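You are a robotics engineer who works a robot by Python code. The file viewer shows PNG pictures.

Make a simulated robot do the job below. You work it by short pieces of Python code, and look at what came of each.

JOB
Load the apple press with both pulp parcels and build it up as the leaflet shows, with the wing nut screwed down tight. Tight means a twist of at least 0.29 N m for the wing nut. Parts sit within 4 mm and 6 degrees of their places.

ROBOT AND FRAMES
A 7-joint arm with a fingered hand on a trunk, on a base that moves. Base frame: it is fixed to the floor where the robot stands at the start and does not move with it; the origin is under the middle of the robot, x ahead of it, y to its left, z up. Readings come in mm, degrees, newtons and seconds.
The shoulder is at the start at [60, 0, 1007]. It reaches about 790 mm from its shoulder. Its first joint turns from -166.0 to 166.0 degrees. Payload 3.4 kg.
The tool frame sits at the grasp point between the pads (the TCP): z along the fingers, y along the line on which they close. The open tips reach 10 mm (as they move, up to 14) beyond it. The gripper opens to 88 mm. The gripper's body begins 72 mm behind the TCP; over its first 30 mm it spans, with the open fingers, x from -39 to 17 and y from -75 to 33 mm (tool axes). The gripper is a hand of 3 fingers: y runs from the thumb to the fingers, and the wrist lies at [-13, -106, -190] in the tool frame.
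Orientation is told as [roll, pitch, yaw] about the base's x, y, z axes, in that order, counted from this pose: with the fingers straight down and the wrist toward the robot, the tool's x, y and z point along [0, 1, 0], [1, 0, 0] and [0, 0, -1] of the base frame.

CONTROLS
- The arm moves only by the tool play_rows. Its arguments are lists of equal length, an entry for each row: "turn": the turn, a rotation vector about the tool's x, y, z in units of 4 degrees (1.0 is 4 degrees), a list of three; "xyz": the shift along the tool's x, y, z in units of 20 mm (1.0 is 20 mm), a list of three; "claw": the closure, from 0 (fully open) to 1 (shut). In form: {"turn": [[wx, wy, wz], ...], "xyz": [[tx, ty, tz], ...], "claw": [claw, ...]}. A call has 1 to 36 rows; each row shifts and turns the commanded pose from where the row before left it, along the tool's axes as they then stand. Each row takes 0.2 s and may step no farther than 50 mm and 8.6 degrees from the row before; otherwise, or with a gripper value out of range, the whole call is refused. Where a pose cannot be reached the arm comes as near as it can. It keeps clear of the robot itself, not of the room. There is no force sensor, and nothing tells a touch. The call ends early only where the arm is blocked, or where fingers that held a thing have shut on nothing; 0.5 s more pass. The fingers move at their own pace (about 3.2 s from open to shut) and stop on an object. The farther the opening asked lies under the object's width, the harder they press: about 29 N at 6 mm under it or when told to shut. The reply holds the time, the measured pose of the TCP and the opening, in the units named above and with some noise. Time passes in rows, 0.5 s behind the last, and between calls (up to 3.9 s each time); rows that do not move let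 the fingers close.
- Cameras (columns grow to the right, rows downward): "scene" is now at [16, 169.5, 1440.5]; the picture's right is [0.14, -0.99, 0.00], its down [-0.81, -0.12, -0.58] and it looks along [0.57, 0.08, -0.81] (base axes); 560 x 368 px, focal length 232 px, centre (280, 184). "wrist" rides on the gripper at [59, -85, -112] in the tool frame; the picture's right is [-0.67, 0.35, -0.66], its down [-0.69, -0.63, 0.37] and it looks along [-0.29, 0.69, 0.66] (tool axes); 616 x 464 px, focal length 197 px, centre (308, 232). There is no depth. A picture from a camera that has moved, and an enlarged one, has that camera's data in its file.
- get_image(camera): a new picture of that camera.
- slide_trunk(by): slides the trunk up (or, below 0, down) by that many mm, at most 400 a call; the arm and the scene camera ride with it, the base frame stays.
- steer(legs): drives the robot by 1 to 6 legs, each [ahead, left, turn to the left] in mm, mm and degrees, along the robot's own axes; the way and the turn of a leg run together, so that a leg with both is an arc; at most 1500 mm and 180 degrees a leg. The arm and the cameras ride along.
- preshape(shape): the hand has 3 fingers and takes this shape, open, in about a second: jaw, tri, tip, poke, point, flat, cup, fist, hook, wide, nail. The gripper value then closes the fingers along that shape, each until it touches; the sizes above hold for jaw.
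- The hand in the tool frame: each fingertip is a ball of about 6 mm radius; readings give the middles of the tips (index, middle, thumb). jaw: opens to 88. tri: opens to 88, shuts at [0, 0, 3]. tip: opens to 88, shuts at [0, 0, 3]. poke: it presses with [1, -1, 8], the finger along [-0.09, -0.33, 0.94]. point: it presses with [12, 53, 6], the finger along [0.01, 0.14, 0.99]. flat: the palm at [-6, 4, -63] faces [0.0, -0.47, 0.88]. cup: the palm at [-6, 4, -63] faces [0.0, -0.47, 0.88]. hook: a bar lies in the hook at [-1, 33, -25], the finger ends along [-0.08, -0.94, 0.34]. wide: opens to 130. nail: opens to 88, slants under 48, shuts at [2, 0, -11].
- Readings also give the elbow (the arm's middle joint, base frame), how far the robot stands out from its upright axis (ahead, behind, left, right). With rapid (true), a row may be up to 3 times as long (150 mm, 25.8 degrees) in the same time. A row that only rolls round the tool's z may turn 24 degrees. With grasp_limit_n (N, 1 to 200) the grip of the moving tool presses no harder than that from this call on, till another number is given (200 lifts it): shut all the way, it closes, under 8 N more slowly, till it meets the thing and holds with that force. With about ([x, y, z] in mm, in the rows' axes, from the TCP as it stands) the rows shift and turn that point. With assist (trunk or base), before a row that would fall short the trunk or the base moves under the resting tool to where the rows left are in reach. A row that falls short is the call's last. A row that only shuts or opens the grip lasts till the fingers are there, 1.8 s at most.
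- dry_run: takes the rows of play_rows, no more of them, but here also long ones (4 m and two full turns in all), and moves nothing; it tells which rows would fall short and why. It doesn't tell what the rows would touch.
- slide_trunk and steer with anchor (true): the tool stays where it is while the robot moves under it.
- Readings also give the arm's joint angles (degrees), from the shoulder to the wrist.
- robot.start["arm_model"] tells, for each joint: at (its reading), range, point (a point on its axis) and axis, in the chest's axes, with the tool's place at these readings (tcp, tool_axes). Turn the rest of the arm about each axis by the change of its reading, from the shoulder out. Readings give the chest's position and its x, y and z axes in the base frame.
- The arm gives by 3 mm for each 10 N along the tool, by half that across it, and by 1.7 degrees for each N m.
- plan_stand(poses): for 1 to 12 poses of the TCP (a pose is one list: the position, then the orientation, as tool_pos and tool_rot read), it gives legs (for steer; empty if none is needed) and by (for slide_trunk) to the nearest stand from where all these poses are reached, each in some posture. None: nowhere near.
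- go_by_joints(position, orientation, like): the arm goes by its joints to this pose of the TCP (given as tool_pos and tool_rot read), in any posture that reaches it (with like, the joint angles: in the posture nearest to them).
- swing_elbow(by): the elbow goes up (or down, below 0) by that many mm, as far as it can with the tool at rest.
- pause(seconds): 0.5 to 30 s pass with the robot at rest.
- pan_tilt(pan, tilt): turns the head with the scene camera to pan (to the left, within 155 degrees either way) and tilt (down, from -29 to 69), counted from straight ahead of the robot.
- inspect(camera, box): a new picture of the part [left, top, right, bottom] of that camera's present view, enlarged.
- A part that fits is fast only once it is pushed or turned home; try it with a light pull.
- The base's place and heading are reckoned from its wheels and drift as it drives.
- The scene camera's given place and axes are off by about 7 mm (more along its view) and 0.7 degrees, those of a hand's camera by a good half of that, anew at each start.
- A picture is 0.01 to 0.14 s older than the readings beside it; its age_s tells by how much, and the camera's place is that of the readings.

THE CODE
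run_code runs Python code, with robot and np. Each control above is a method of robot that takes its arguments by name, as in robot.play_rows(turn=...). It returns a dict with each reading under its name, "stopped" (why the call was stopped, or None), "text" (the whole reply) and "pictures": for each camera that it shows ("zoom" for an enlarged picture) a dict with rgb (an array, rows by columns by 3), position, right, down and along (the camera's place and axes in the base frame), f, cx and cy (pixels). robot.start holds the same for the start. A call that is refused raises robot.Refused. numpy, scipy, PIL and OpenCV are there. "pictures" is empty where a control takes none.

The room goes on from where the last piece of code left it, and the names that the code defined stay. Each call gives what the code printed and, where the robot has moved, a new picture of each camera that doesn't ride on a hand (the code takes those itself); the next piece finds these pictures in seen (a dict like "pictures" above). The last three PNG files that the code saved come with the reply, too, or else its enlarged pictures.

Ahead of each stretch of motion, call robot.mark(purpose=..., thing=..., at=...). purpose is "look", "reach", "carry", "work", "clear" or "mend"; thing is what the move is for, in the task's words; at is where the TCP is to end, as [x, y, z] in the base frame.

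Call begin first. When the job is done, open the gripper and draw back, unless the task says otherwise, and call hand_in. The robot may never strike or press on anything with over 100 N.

Request:
begin()

```text
The code runs in /workdir/runs/start0.
time_s: 0.0
tool_pos: [498.4, -99.6, 1054.8]
tool_rot: [0.0, 0.0, 0.0]
gripper_width: 87.5
shape: jaw
fingertips: [[4.3, 48.4, 2.0], [-8.8, 50.7, 2.8], [0.0, -50.4, 1.0]]
joint angles: [-20.7, 1.6, -40.1, 99.2, 17.5, 45.4, -27.5]
elbow: [98.6, -6.4, 1269.6]
trunk travel left (down, up): [-480.0, 110.0]
robot x, y, heading: [0.1, -2.1, -0.0]
stands out: [562.0, 245.0, 245.0, 236.0]
chest position: [-1.2, 1.4, 1006.4]
chest axes: [[1.0, 0.0, 0.0004], [0.0, 1.0, -0.0004], [-0.0004, 0.0004, 1.0]]
head pan, tilt: [8.2, 54.5]
at 0 s; pictures: scene
```

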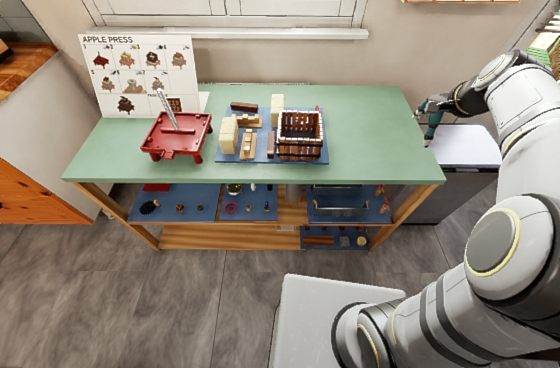

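```python
from PIL import Image
import json
print(robot.start.keys())
print(robot.start['arm_model'])
def save(p,name): Image.fromarray(p['rgb']).save(name)
r=robot.inspect(camera='scene',box=[70,25,210,125]); save(r['pictures']['zoom'],'leaflet.png'); print(r['text'])
r=robot.inspect(camera='scene',box=[205,85,335,175]); save(r['pictures']['zoom'],'parts.png')
r=robot.inspect(camera='scene',box=[125,80,225,175]); save(r['pictures']['zoom'],'base.png')
print({k:v for k,v in r['pictures']['zoom'].items() if k!='rgb'}, r['pictures']['zoom']['rgb'].shape)
```

```text
dict_keys(['stopped', 'text', 'time_s', 'tool_pos', 'tool_rot', 'gripper_width', 'shape', 'fingertips', 'joint angles', 'elbow', 'trunk travel left (down, up)', 'robot x, y, heading', 'stands out', 'chest position', 'chest axes', 'head pan, tilt', 'pictures', 'arm_model'])
{'at': [-20.7, 1.58, -40.07, 99.2, 17.46, 45.4, -27.53], 'range': [[-164.0, 164.0], [-84.0, 118.0], [-147.0, 147.0], [2.0, 147.0], [-164.0, 164.0], [-115.0, 115.0], [-172.0, 172.0]], 'point': [[60.3, -0.3, -153.2], [60.4, -0.4, 0.3], [62.4, 0.3, 78.4], [99.5, -9.3, 259.9], [197.7, -43.5, 275.5], [393.5, -113.0, 237.2], [435.6, -113.0, 181.3]], 'axis': [[-0.0004, 0.0004, -1.0], [-0.3535, 0.9355, 0.0005], [0.0262, 0.0094, 0.9996], [0.3314, 0.9433, -0.0175], [0.9268, -0.329, -0.1812], [0.3692, 0.8867, 0.2783], [0.6015, 0.0003, -0.7989]], 'slides': [False, False, False, False, False, False, False], 'tcp': [499.3, -100.3, 47.4], 'tool_axes': [[-0.0001, 1.0, 0.0003], [1.0, 0.0001, -0.0004], [-0.0004, 0.0003, -1.0]]}
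3.68 times; it has an f, cx and cy of its own
{'position': array([  16. ,  169.5, 1440.5]), 'right': array([ 1.422e-01, -9.898e-01,  5.000e-04]), 'down': array([-0.8059, -0.116 , -0.5805]), 'along': array([ 0.5747,  0.0822, -0.8142]), 'f': 896.8, 'cx': 686.7, 'cy': 402.9, 'age_s': 0.036} (368, 560, 3)
at 0 s; pictures: leaflet.png, parts.png, base.png
```

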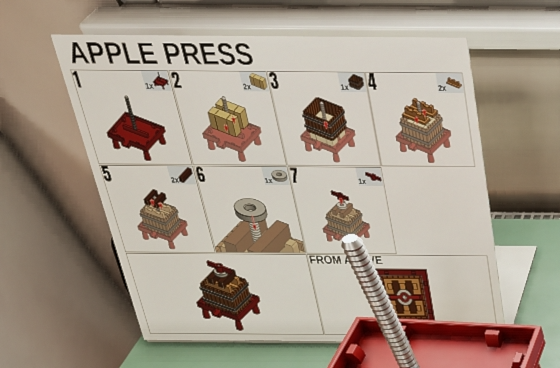

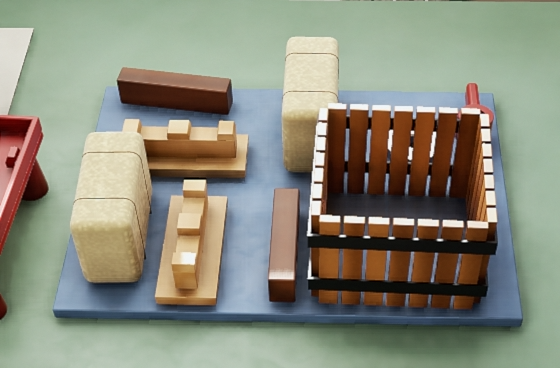

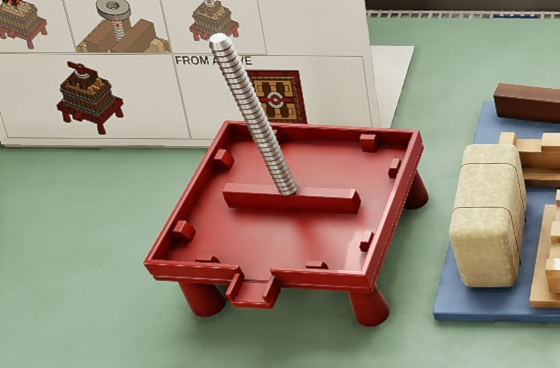

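```python
def zoom(box,name,cam='scene',scale=2):
    r=robot.inspect(camera=cam,box=box); p=r['pictures']['zoom']
    im=Image.fromarray(p['rgb']); im=im.resize((int(im.width*scale),int(im.height*scale)),Image.LANCZOS); im.save(name)
    return p
z1=zoom([84,40,144,72],'l1.png')
z2=zoom([136,40,196,72],'l2.png')
z3=zoom([90,66,150,98],'l3.png')
```

```text
at 0 s; pictures: l1.png, l2.png, l3.png
```

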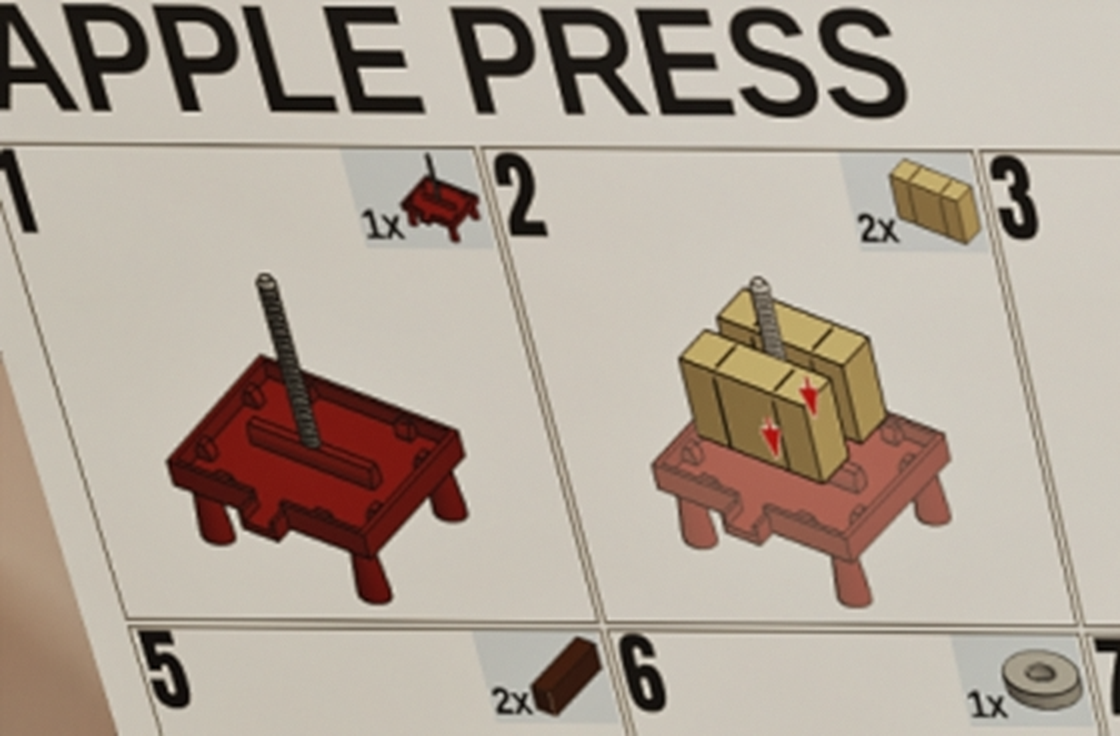

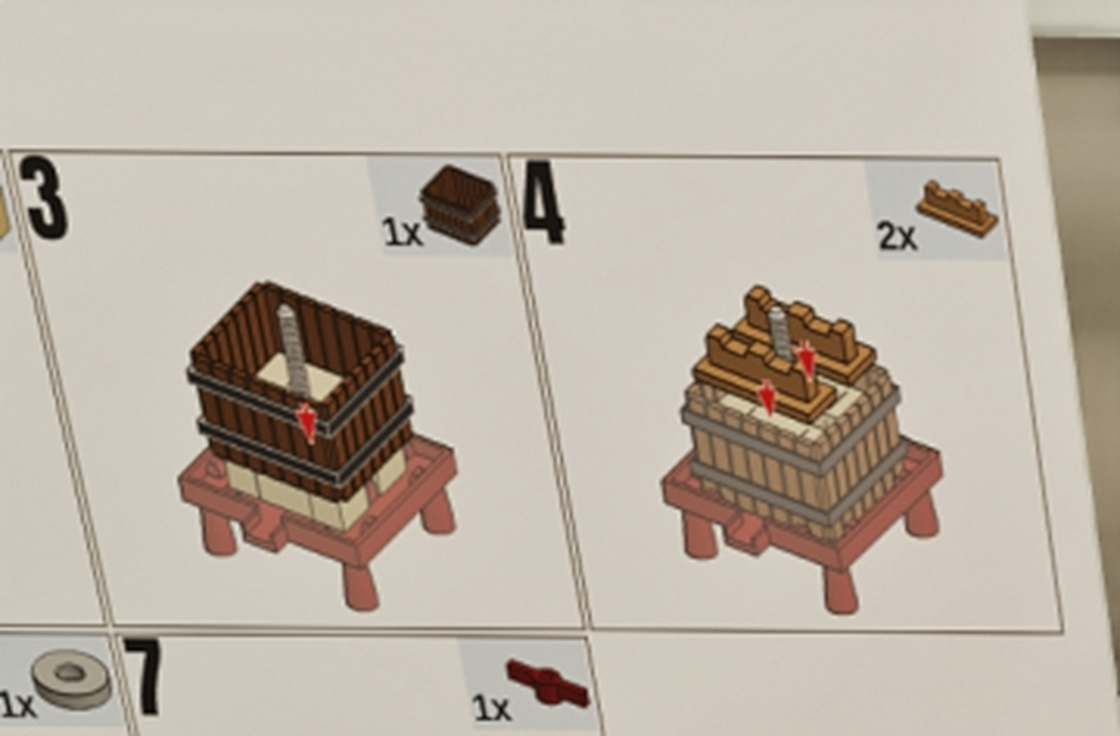

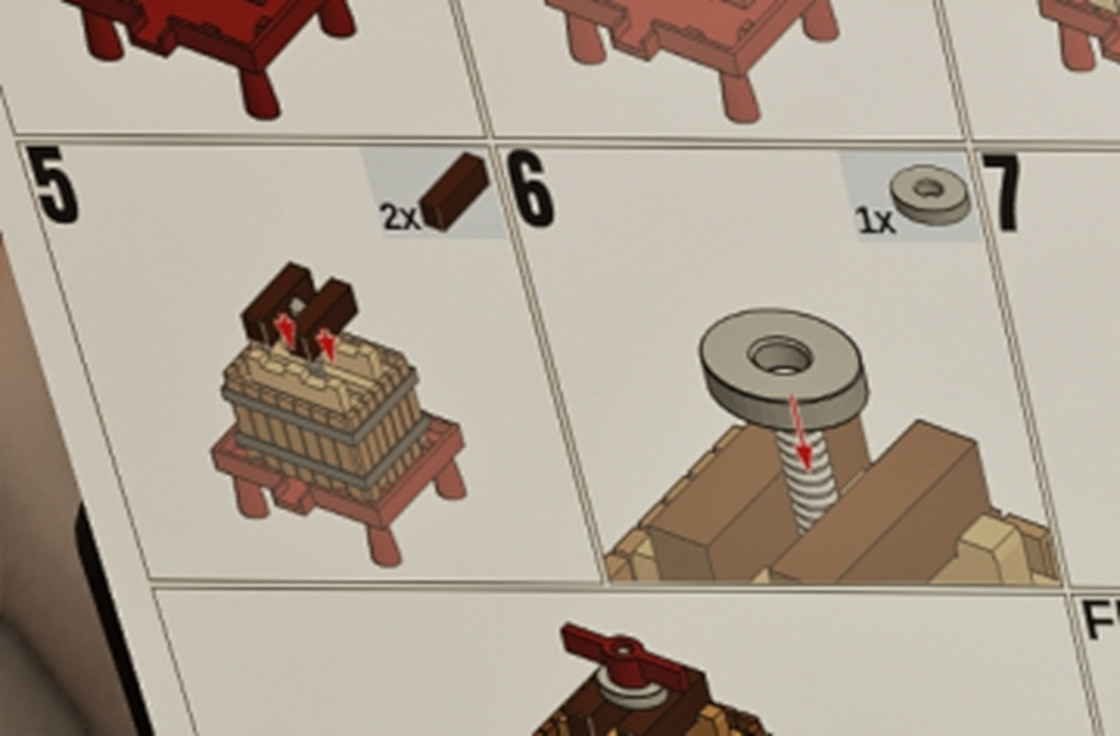

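```python
z1=zoom([136,66,184,98],'l1.png')
z2=zoom([104,88,152,120],'l2.png')
z3=zoom([148,88,196,120],'l3.png')
```

```text
at 0 s; pictures: l1.png, l2.png, l3.png
```

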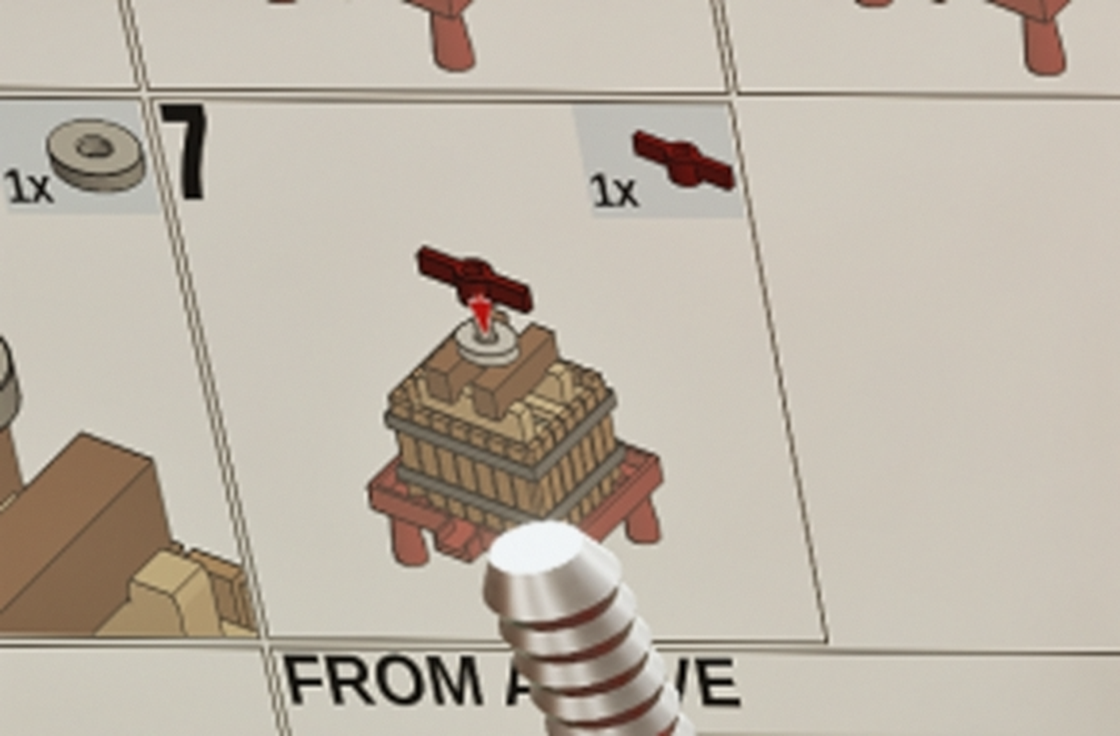

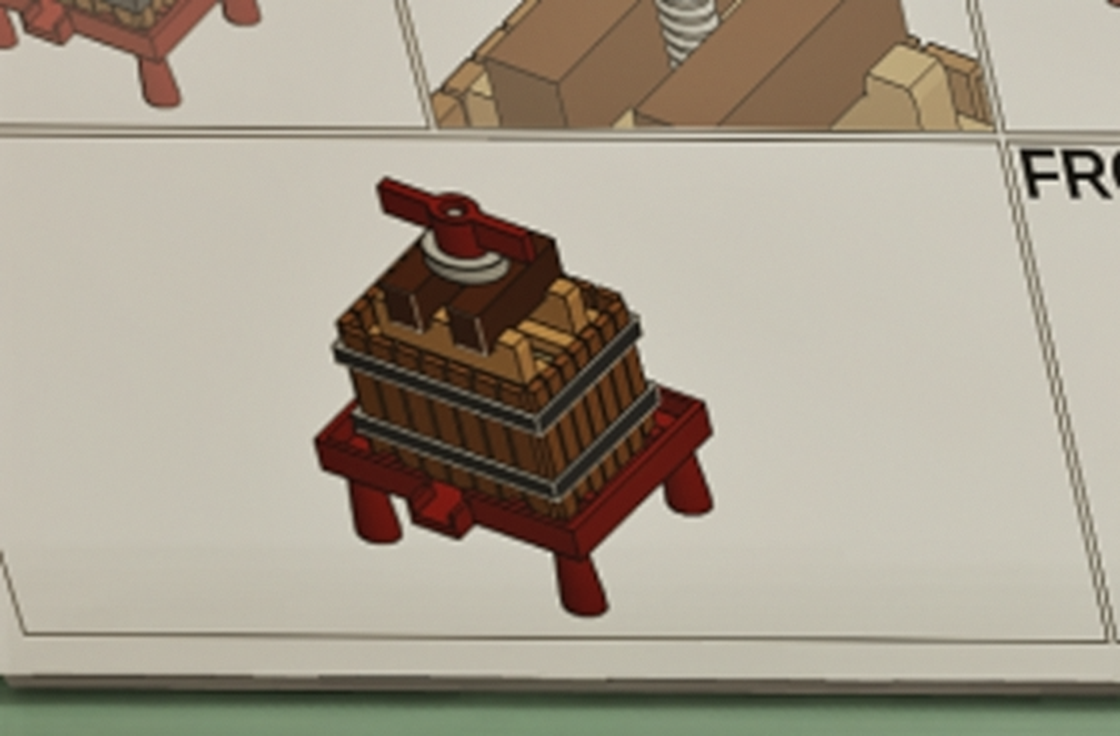

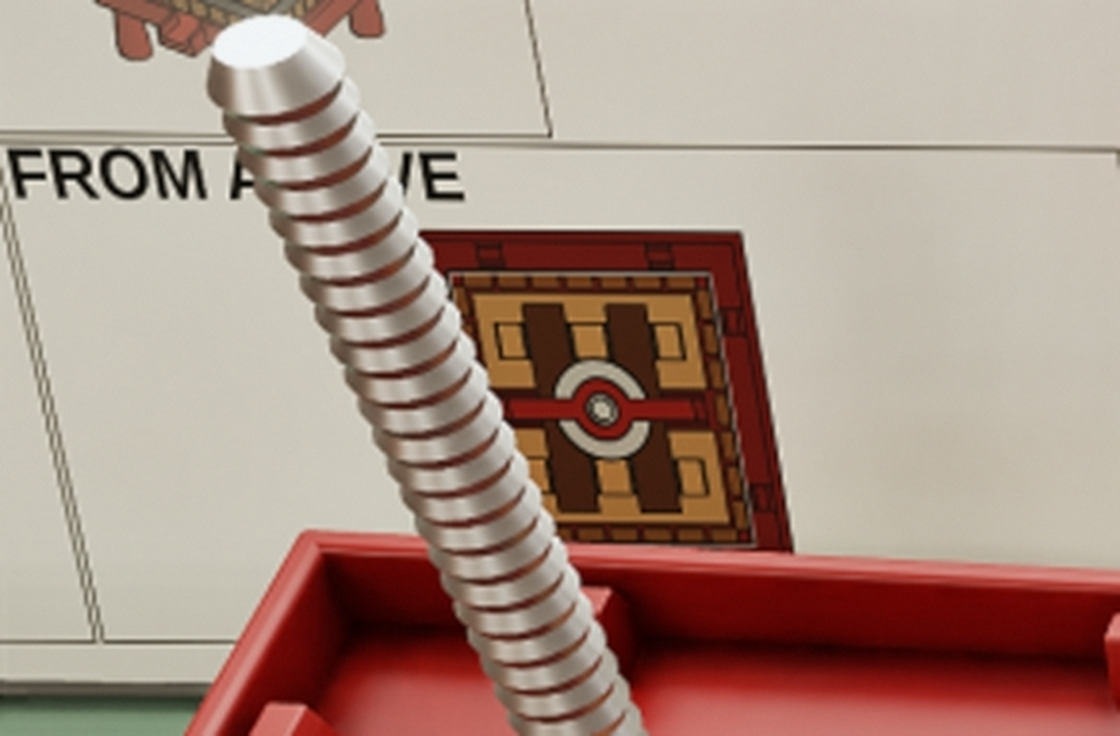

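```python
S0=robot.get_image(camera='scene')['pictures']['scene']
W0=robot.get_image(camera='wrist')['pictures']['wrist']
Image.fromarray(W0['rgb']).resize((1232,928),Image.LANCZOS).save('w.png')
print({k:v for k,v in W0.items() if k!='rgb'})
A1=zoom([210,92,280,170],'a1.png')
A2=zoom([262,88,336,170],'a2.png')
for a in (A1,A2): print({k:v for k,v in a.items() if k!='rgb'})
```

```text
{'position': array([ 412.7,  -40.4, 1165.4]), 'right': array([ 0.3484, -0.6693,  0.6562]), 'down': array([-0.629 , -0.686 , -0.3659]), 'along': array([ 0.695 , -0.2852, -0.6599]), 'f': 196.7, 'cx': 308.0, 'cy': 232.0, 'age_s': 0.024}
{'position': array([  16. ,  169.5, 1440.5]), 'right': array([ 1.422e-01, -9.898e-01,  5.000e-04]), 'down': array([-0.8059, -0.116 , -0.5805]), 'along': array([ 0.5747,  0.0822, -0.8142]), 'f': 1092.2, 'cx': 445.1, 'cy': 434.1, 'age_s': 0.036}
{'position': array([  16. ,  169.5, 1440.5]), 'right': array([ 1.422e-01, -9.898e-01,  5.000e-04]), 'down': array([-0.8059, -0.116 , -0.5805]), 'along': array([ 0.5747,  0.0822, -0.8142]), 'f': 1038.9, 'cx': 194.7, 'cy': 430.8, 'age_s': 0.036}
at 0 s; pictures: w.png, a1.png, a2.png
```

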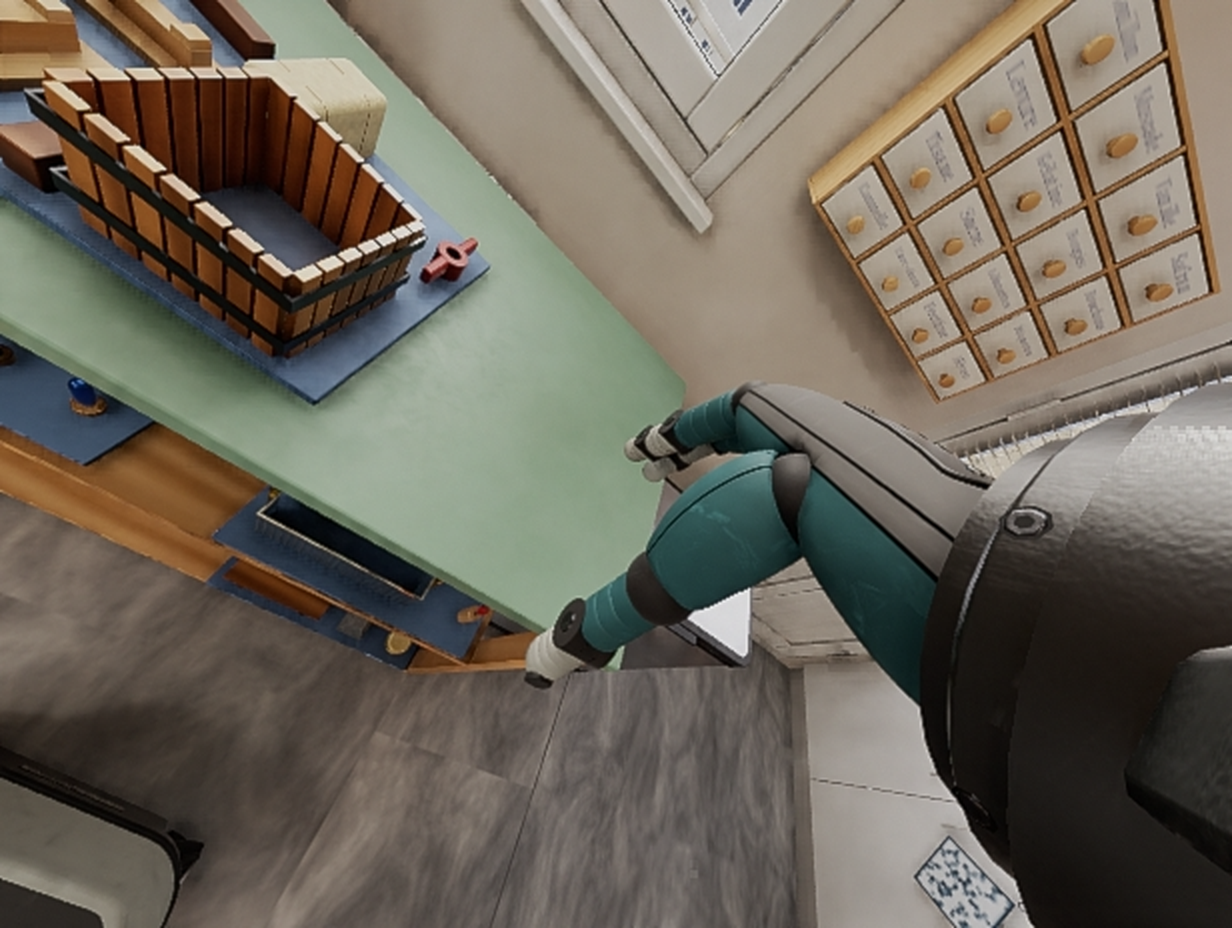

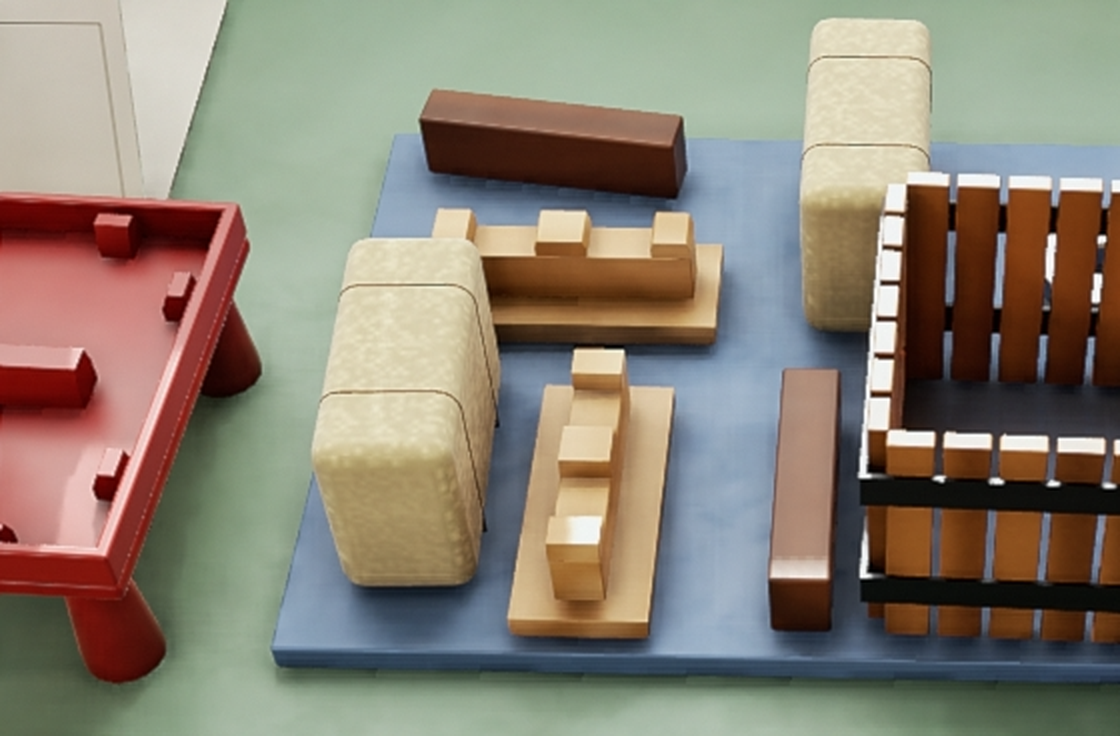

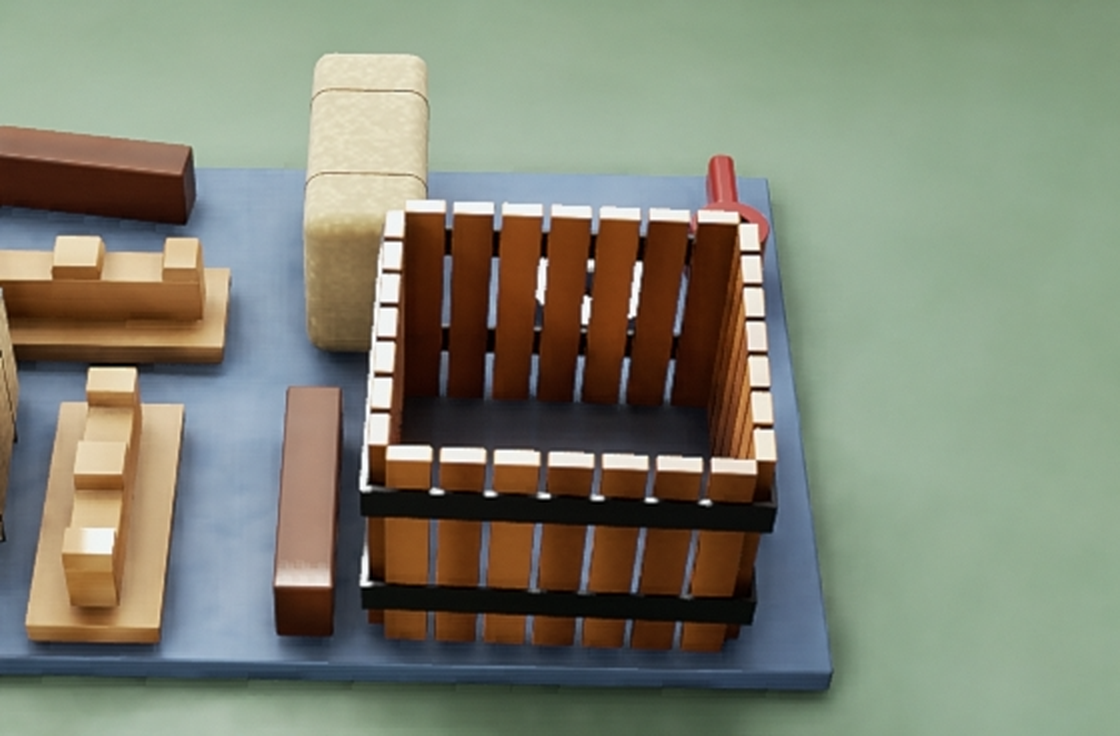

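```python
B1=zoom([0,0,135,110],'b1.png',cam='wrist')
B2=zoom([110,80,260,210],'b2.png',cam='wrist')
A3=zoom([132,84,222,172],'a3.png')
for a in (B1,B2,A3): print({k:v for k,v in a.items() if k in('f','cx','cy')},a['rgb'].shape)
```

```text
{'f': 829.6, 'cx': 1299.2, 'cy': 978.6} (464, 616, 3)
{'f': 702.0, 'cx': 747.0, 'cy': 542.5} (464, 616, 3)
{'f': 968.1, 'cx': 710.7, 'cy': 418.2} (368, 560, 3)
at 0 s; pictures: b1.png, b2.png, a3.png
```

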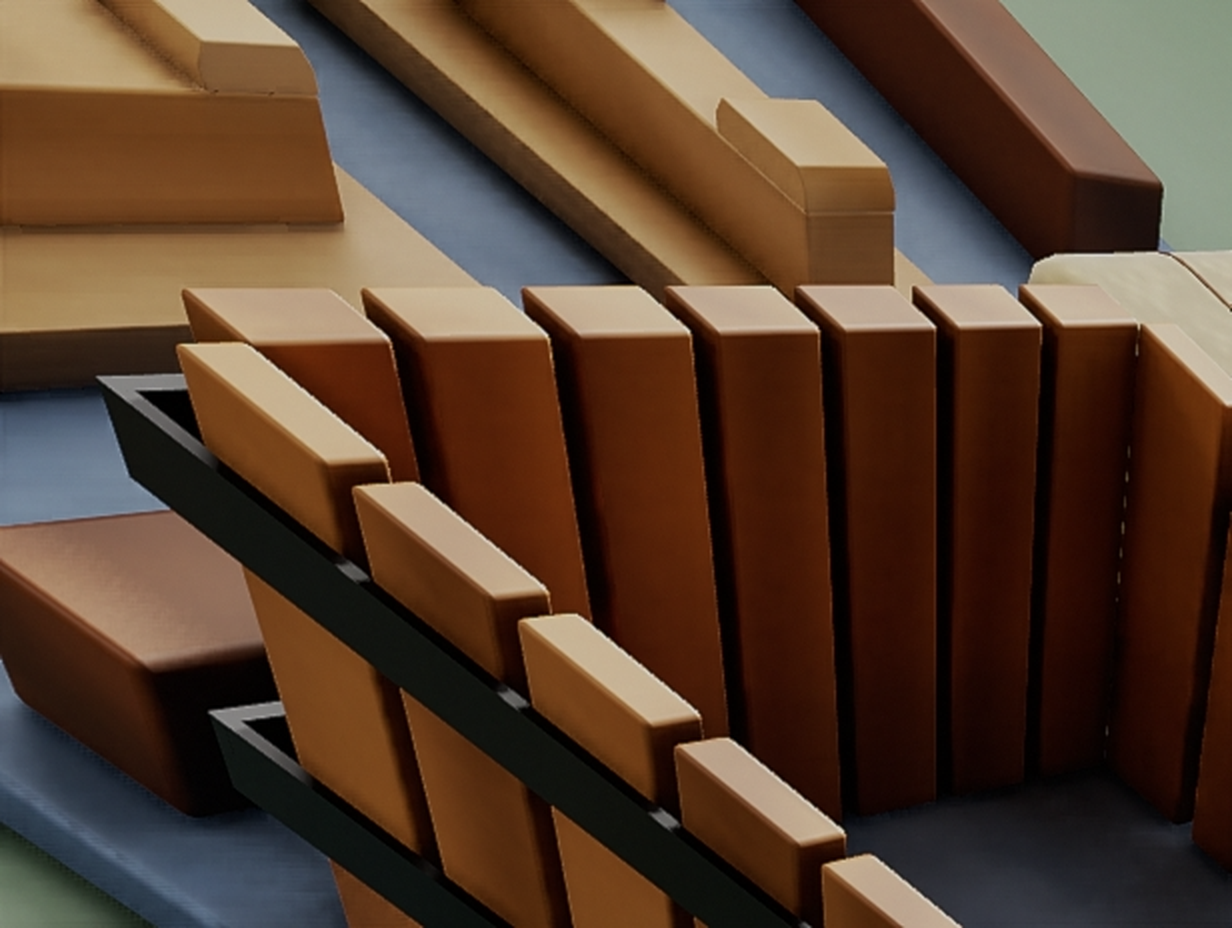

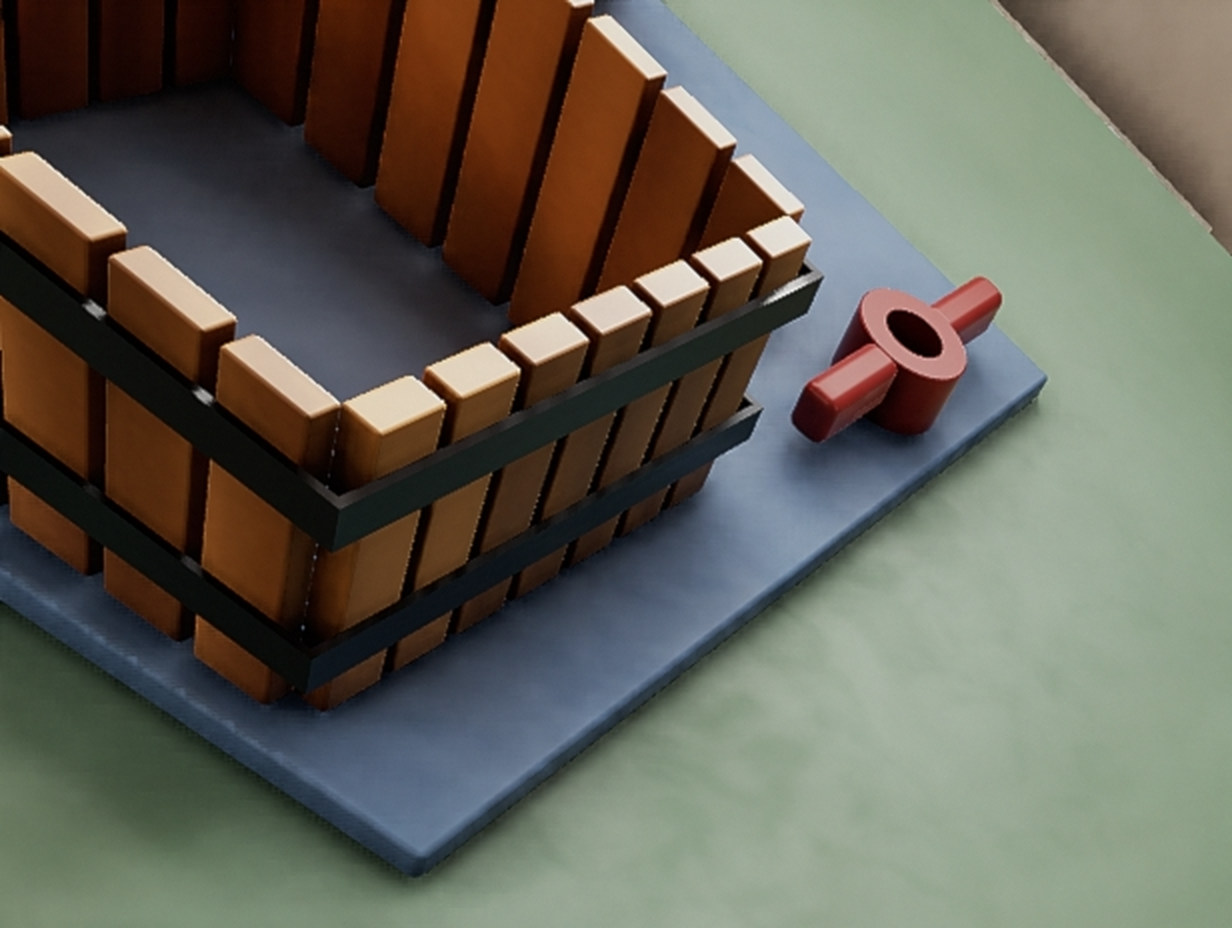

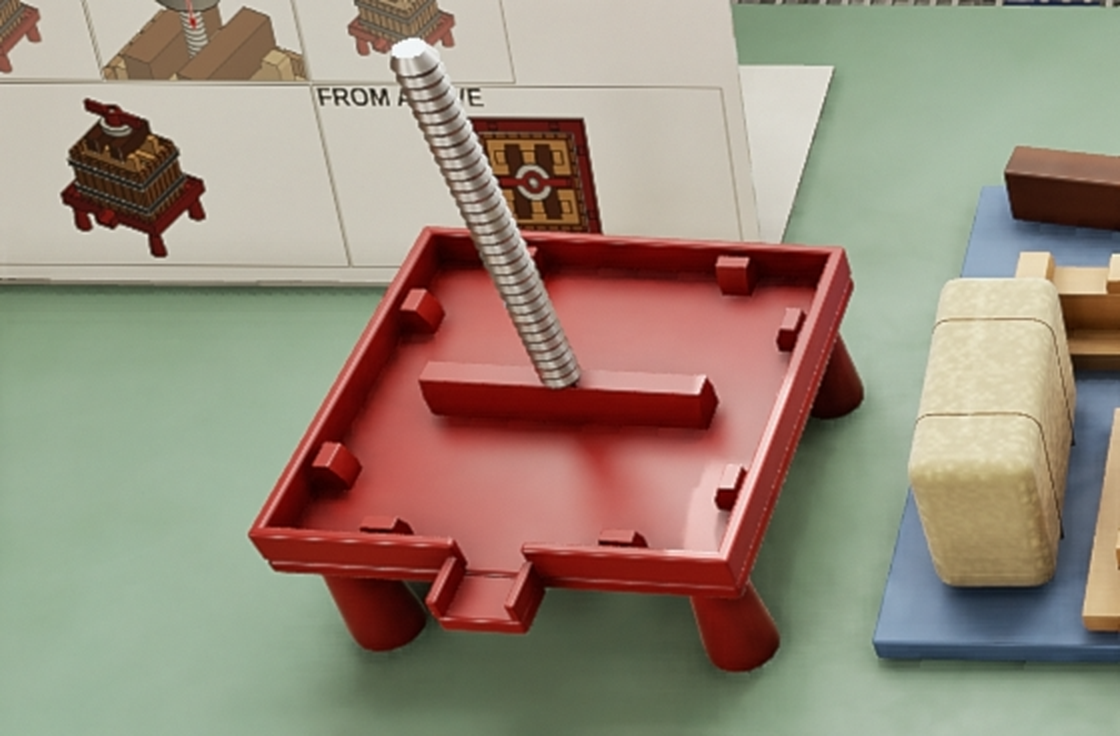

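```python
np.set_printoptions(precision=1,suppress=True,linewidth=160)
def ray(p,u,v,s=2):
    d=p['along']+p['right']*((u/s-p['cx'])/p['f'])+p['down']*((v/s-p['cy'])/p['f'])
    return np.array(p['position'],float),d/np.linalg.norm(d)
def atz(p,u,v,z,s=2):
    o,d=ray(p,u,v,s); return o+d*(z-o[2])/d[2]
def tri(*obs):
    A=np.zeros((3,3));b=np.zeros(3);R=[]
    for p,u,v in obs:
        o,d=ray(p,u,v);M=np.eye(3)-np.outer(d,d);A+=M;b+=M@o;R.append((o,M))
    X=np.linalg.solve(A,b)
    return X,[round(float(np.linalg.norm(M@(X-o))),1) for o,M in R]
def proj(p,X,s=2):
    d=np.array(X,float)-p['position'];z=d@p['along']
    return np.stack([(p['cx']+p['f']*(d@p['right'])/z)*s,(p['cy']+p['f']*(d@p['down'])/z)*s],-1)
print('mat NR',tri((A2,831,672),(B2,418,860)))
print('mat FR',tri((A2,768,179),(B2,1046,376)))
print('hoop NR top',tri((A2,777,506),(B2,338,508)))
print('hoop NL top',tri((A2,360,488),(B1,98,376)))
print('hoop2 NL top',tri((A2,361,584),(B1,209,710)))
print('hoop2 NR top',tri((A2,757,600),(B2,310,660)))
print('slat NL top',tri((A2,386,460),(B1,177,346)))
print('slat FL top inner',tri((A2,405,212),(B1,1139,324)))
print('slat NR top inner',tri((A2,756,460),(B2,340,402)))
print('slat FR top inner',tri((A2,739,223),(B2,795,218)))
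print('board far tooth',tri((A1,692,213),(B1,889,167)),tri((A1,689,246),(B1,797,167)))
print('block far',tri((A1,683,115),(B1,1161,184)),tri((A1,672,143),(B1,1076,173)))
```

```text
mat NR (array([587.1,  70.9, 800.4]), [0.5, 0.5])
mat FR (array([899.8, 107.8, 799.7]), [3.3, 3.3])
hoop NR top (array([590.2, 105.5, 885.6]), [0.2, 0.2])
hoop NL top (array([581.6, 261.7, 880.5]), [0.3, 0.3])
hoop2 NL top (array([581.3, 261.9, 828.7]), [0.1, 0.1])
hoop2 NR top (array([590.1, 105.6, 834.3]), [0.3, 0.3])
slat NL top (array([584.6, 252.2, 893.6]), [0.2, 0.2])
slat FL top inner (array([728.1, 265. , 893.6]), [2.0, 2.0])
slat NR top inner (array([598.8, 115.5, 899.2]), [0.1, 0.1])
slat FR top inner (array([737.7, 127.7, 896.1]), [1.8, 1.8])
board far tooth (array([772.7, 364.3, 834.7]), [2.4, 2.4]) (array([752.2, 361.6, 834.4]), [1.8, 1.8])
block far (array([856.9, 386.4, 820.8]), [3.5, 3.5]) (array([836.2, 387.3, 820.3]), [3.6, 3.6])
at 0 s; pictures: none, as the robot has not moved
```

```python
for n,(u,v) in dict(NL=(62,178),NR=(446,181),FR=(399,87)).items(): print('table',n,atz(S0,u,v,792,s=1))
for n,(u,v) in dict(NL=(273,649),FL=(395,134)).items(): print('mat',n,atz(A1,u,v,800))
for n,(u,v) in dict(NR=(831,672),FR=(768,179)).items(): print('mat',n,atz(A2,u,v,800))
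for z in (860,870,880):
  print(z,[atz(A3,u,v,z) for u,v in [(249,531),(735,561),(844,248),(427,227)]])
print('feet',[atz(A3,u,v,792) for u,v in [(389,625),(743,643),(833,395)]])
print('parcel1 bottom',[atz(A1,u,v,800) for u,v in [(343,587),(477,587)]])
for z in (870,880,890): print('parcel1 top',z,[atz(A1,u,v,z) for u,v in [(312,455),(458,455),(484,240),(348,238)]])
print('board1',[atz(A1,u,v,800) for u,v in [(509,634),(648,639)]],[atz(A1,u,v,810) for u,v in [(508,618),(649,623),(675,387),(545,384)]])
print('block1',[atz(A1,u,v,800) for u,v in [(771,631),(832,632)]],[atz(A1,u,v,826) for u,v in [(768,578),(831,579),(840,369),(783,368)]])
for z in (200,300): print('robot base',z,atz(S0,284,274,z,s=1),atz(S0,404,290,z,s=1))
zoom([390,70,480,160],'h.png')
C1=zoom([250,200,350,350],'h2.png',cam='wrist')
print(robot.start['text'])
```

```text
table NL [390.4 994.5 792. ]
table NR [ 568.6 -334.   792. ]
table FR [1135.8 -260.   792. ]
mat NL [537.3 485.9 800. ]
mat FL [857.3 527.  800. ]
mat NR [586.9  70.6 800. ]
mat FR [905.1 107.8 800. ]
860 [array([510.4, 731.4, 860. ]), array([522.8, 526.1, 860. ]), array([723.2, 545. , 860. ]), array([710. , 745.7, 860. ])]
870 [array([501.9, 721.8, 870. ]), array([514.1, 520. , 870. ]), array([711. , 538.5, 870. ]), array([698.1, 735.8, 870. ])]
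880 [array([493.4, 712.1, 880. ]), array([505.4, 513.8, 880. ]), array([698.9, 532. , 880. ]), array([686.1, 725.8, 880. ])]
feet [array([522.7, 707.1, 792. ]), array([535. , 547.2, 792. ]), array([696.1, 558.8, 792. ])]
parcel1 bottom [array([572.7, 468.3, 800. ]), array([580.3, 415.8, 800. ])]
parcel1 top 870 [array([574.3, 466. , 870. ]), array([582.1, 412.4, 870. ]), array([703.4, 433.5, 870. ]), array([696.8, 488.2, 870. ])]
parcel1 top 880 [array([564.5, 460.8, 880. ]), array([572.1, 408.2, 880. ]), array([691.4, 428.9, 880. ]), array([684.9, 482.6, 880. ])]
parcel1 top 890 [array([554.8, 455.6, 890. ]), array([562.2, 403.9, 890. ]), array([679.3, 424.3, 890. ]), array([672.9, 477. , 890. ])]
board1 [array([557.9, 397.2, 800. ]), array([563.1, 343. , 800. ])] [array([557.4, 396. , 810. ]), array([562.6, 341.6, 810. ]), array([694.1, 358.1, 810. ]), array([688.1, 412.6, 810. ])]
block1 [array([574. , 296.4, 800. ]), array([576.9, 272.7, 800. ])] [array([577.7, 297. , 826. ]), array([580.6, 273.2, 826. ]), array([697.3, 288. , 826. ]), array([694.5, 311.4, 826. ])]
robot base 200 [330.8 193.4 200. ] [ 339.8 -406.2  200. ]
robot base 300 [305.4 191.4 300. ] [ 313.7 -359.8  300. ]
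time_s: 0.0
tool_pos: [498.4, -99.6, 1054.8]
tool_rot: [0.0, 0.0, 0.0]
gripper_width: 87.5
shape: jaw
fingertips: [[4.3, 48.4, 2.0], [-8.8, 50.7, 2.8], [0.0, -50.4, 1.0]]
joint angles: [-20.7, 1.6, -40.1, 99.2, 17.5, 45.4, -27.5]
elbow: [98.6, -6.4, 1269.6]
trunk travel left (down, up): [-480.0, 110.0]
robot x, y, heading: [0.1, -2.1, -0.0]
stands out: [562.0, 245.0, 245.0, 236.0]
chest position: [-1.2, 1.4, 1006.4]
chest axes: [[1.0, 0.0, 0.0004], [0.0, 1.0, -0.0004], [-0.0004, 0.0004, 1.0]]
head pan, tilt: [8.2, 54.5]
at 0 s; pictures: h.png, h2.png
```

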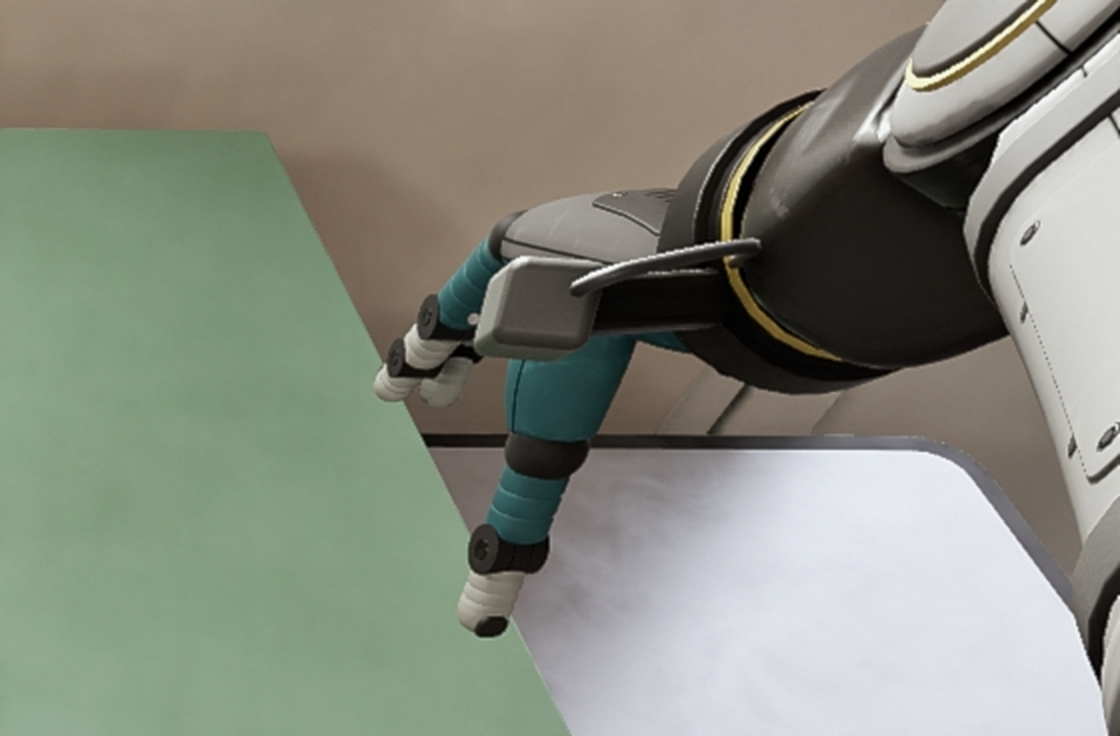

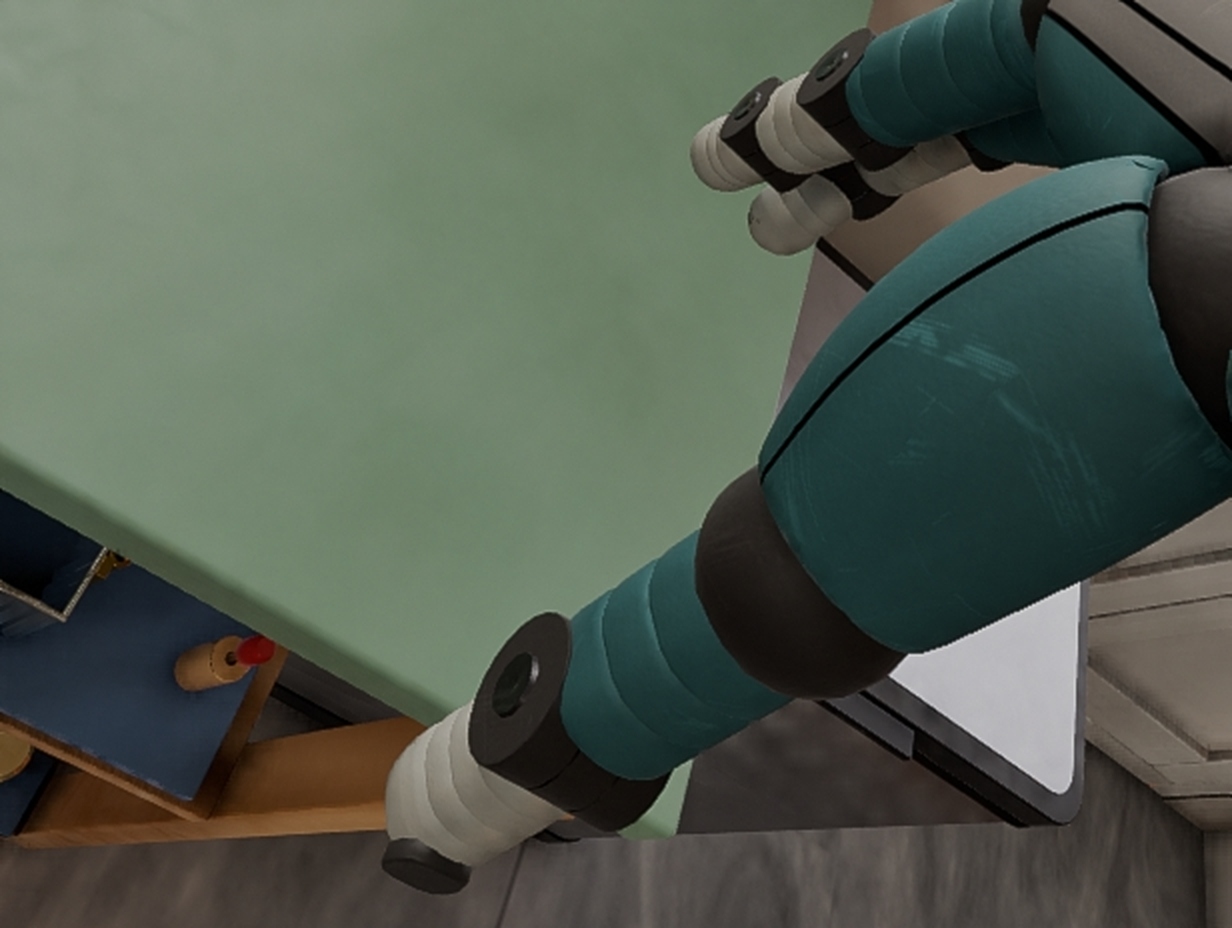

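```python
from scipy.spatial.transform import Rotation as Rot
from scipy.optimize import least_squares
AM=robot.start['arm_model']
q0=np.array(AM['at']);PT=np.array(AM['point']);AX=np.array(AM['axis']);AX/=np.linalg.norm(AX,axis=1)[:,None];RG=np.array(AM['range'])
R0=np.array([[0,1,0],[1,0,0],[0,0,-1.]]).T
def rpy2R(r): return Rot.from_euler('xyz',r,degrees=True).as_matrix()@R0
def R2rpy(R): return Rot.from_matrix(R@R0.T).as_euler('xyz',degrees=True)
def fk(q,allp=False):
    R=np.eye(3);t=np.zeros(3);pts=[]
    for i in range(7):
        pts.append(R@PT[i]+t)
        Ri=Rot.from_rotvec(AX[i]*np.radians(q[i]-q0[i])).as_matrix()
        t=t+R@(PT[i]-Ri@PT[i]);R=R@Ri
    p=R@np.array(AM['tcp'])+t;Rt=R@np.array(AM['tool_axes']).T
    return (p,Rt,np.array(pts)) if allp else (p,Rt)
for j4 in (2,10,20,30,40,50,60,99,147):
    q=q0.copy();q[3]=j4;p,Rt,pts=fk(q,True);print(j4,np.linalg.norm(pts[5]-pts[1]))
D1=zoom([250,250,420,368],'d1.png')
D2=zoom([0,350,150,464],'d2.png',cam='wrist')
poses=[[628,445,860,0,0,97],[790,290,860,0,0,-83],[580,632,930,0,0,3.6],[655,637,930,0,0,3.6],[840,440,815,0,0,0],[810,190,806,0,0,0],[850,130,820,0,0,-60],[615,635,1030,0,0,90],[615,635,1030,0,0,-45]]
print(robot.plan_stand(poses=poses)['text'])
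```

```text
2 572.2538652487281
10 574.949771392338
20 574.4100929703061
30 569.5319577201011
40 560.3533547803947
50 546.9458469640352
60 529.4141806591439
99 424.6496267842738
147 232.81978092416512
legs: None
by: None
at 0 s; pictures: scene, d1.png, d2.png
```

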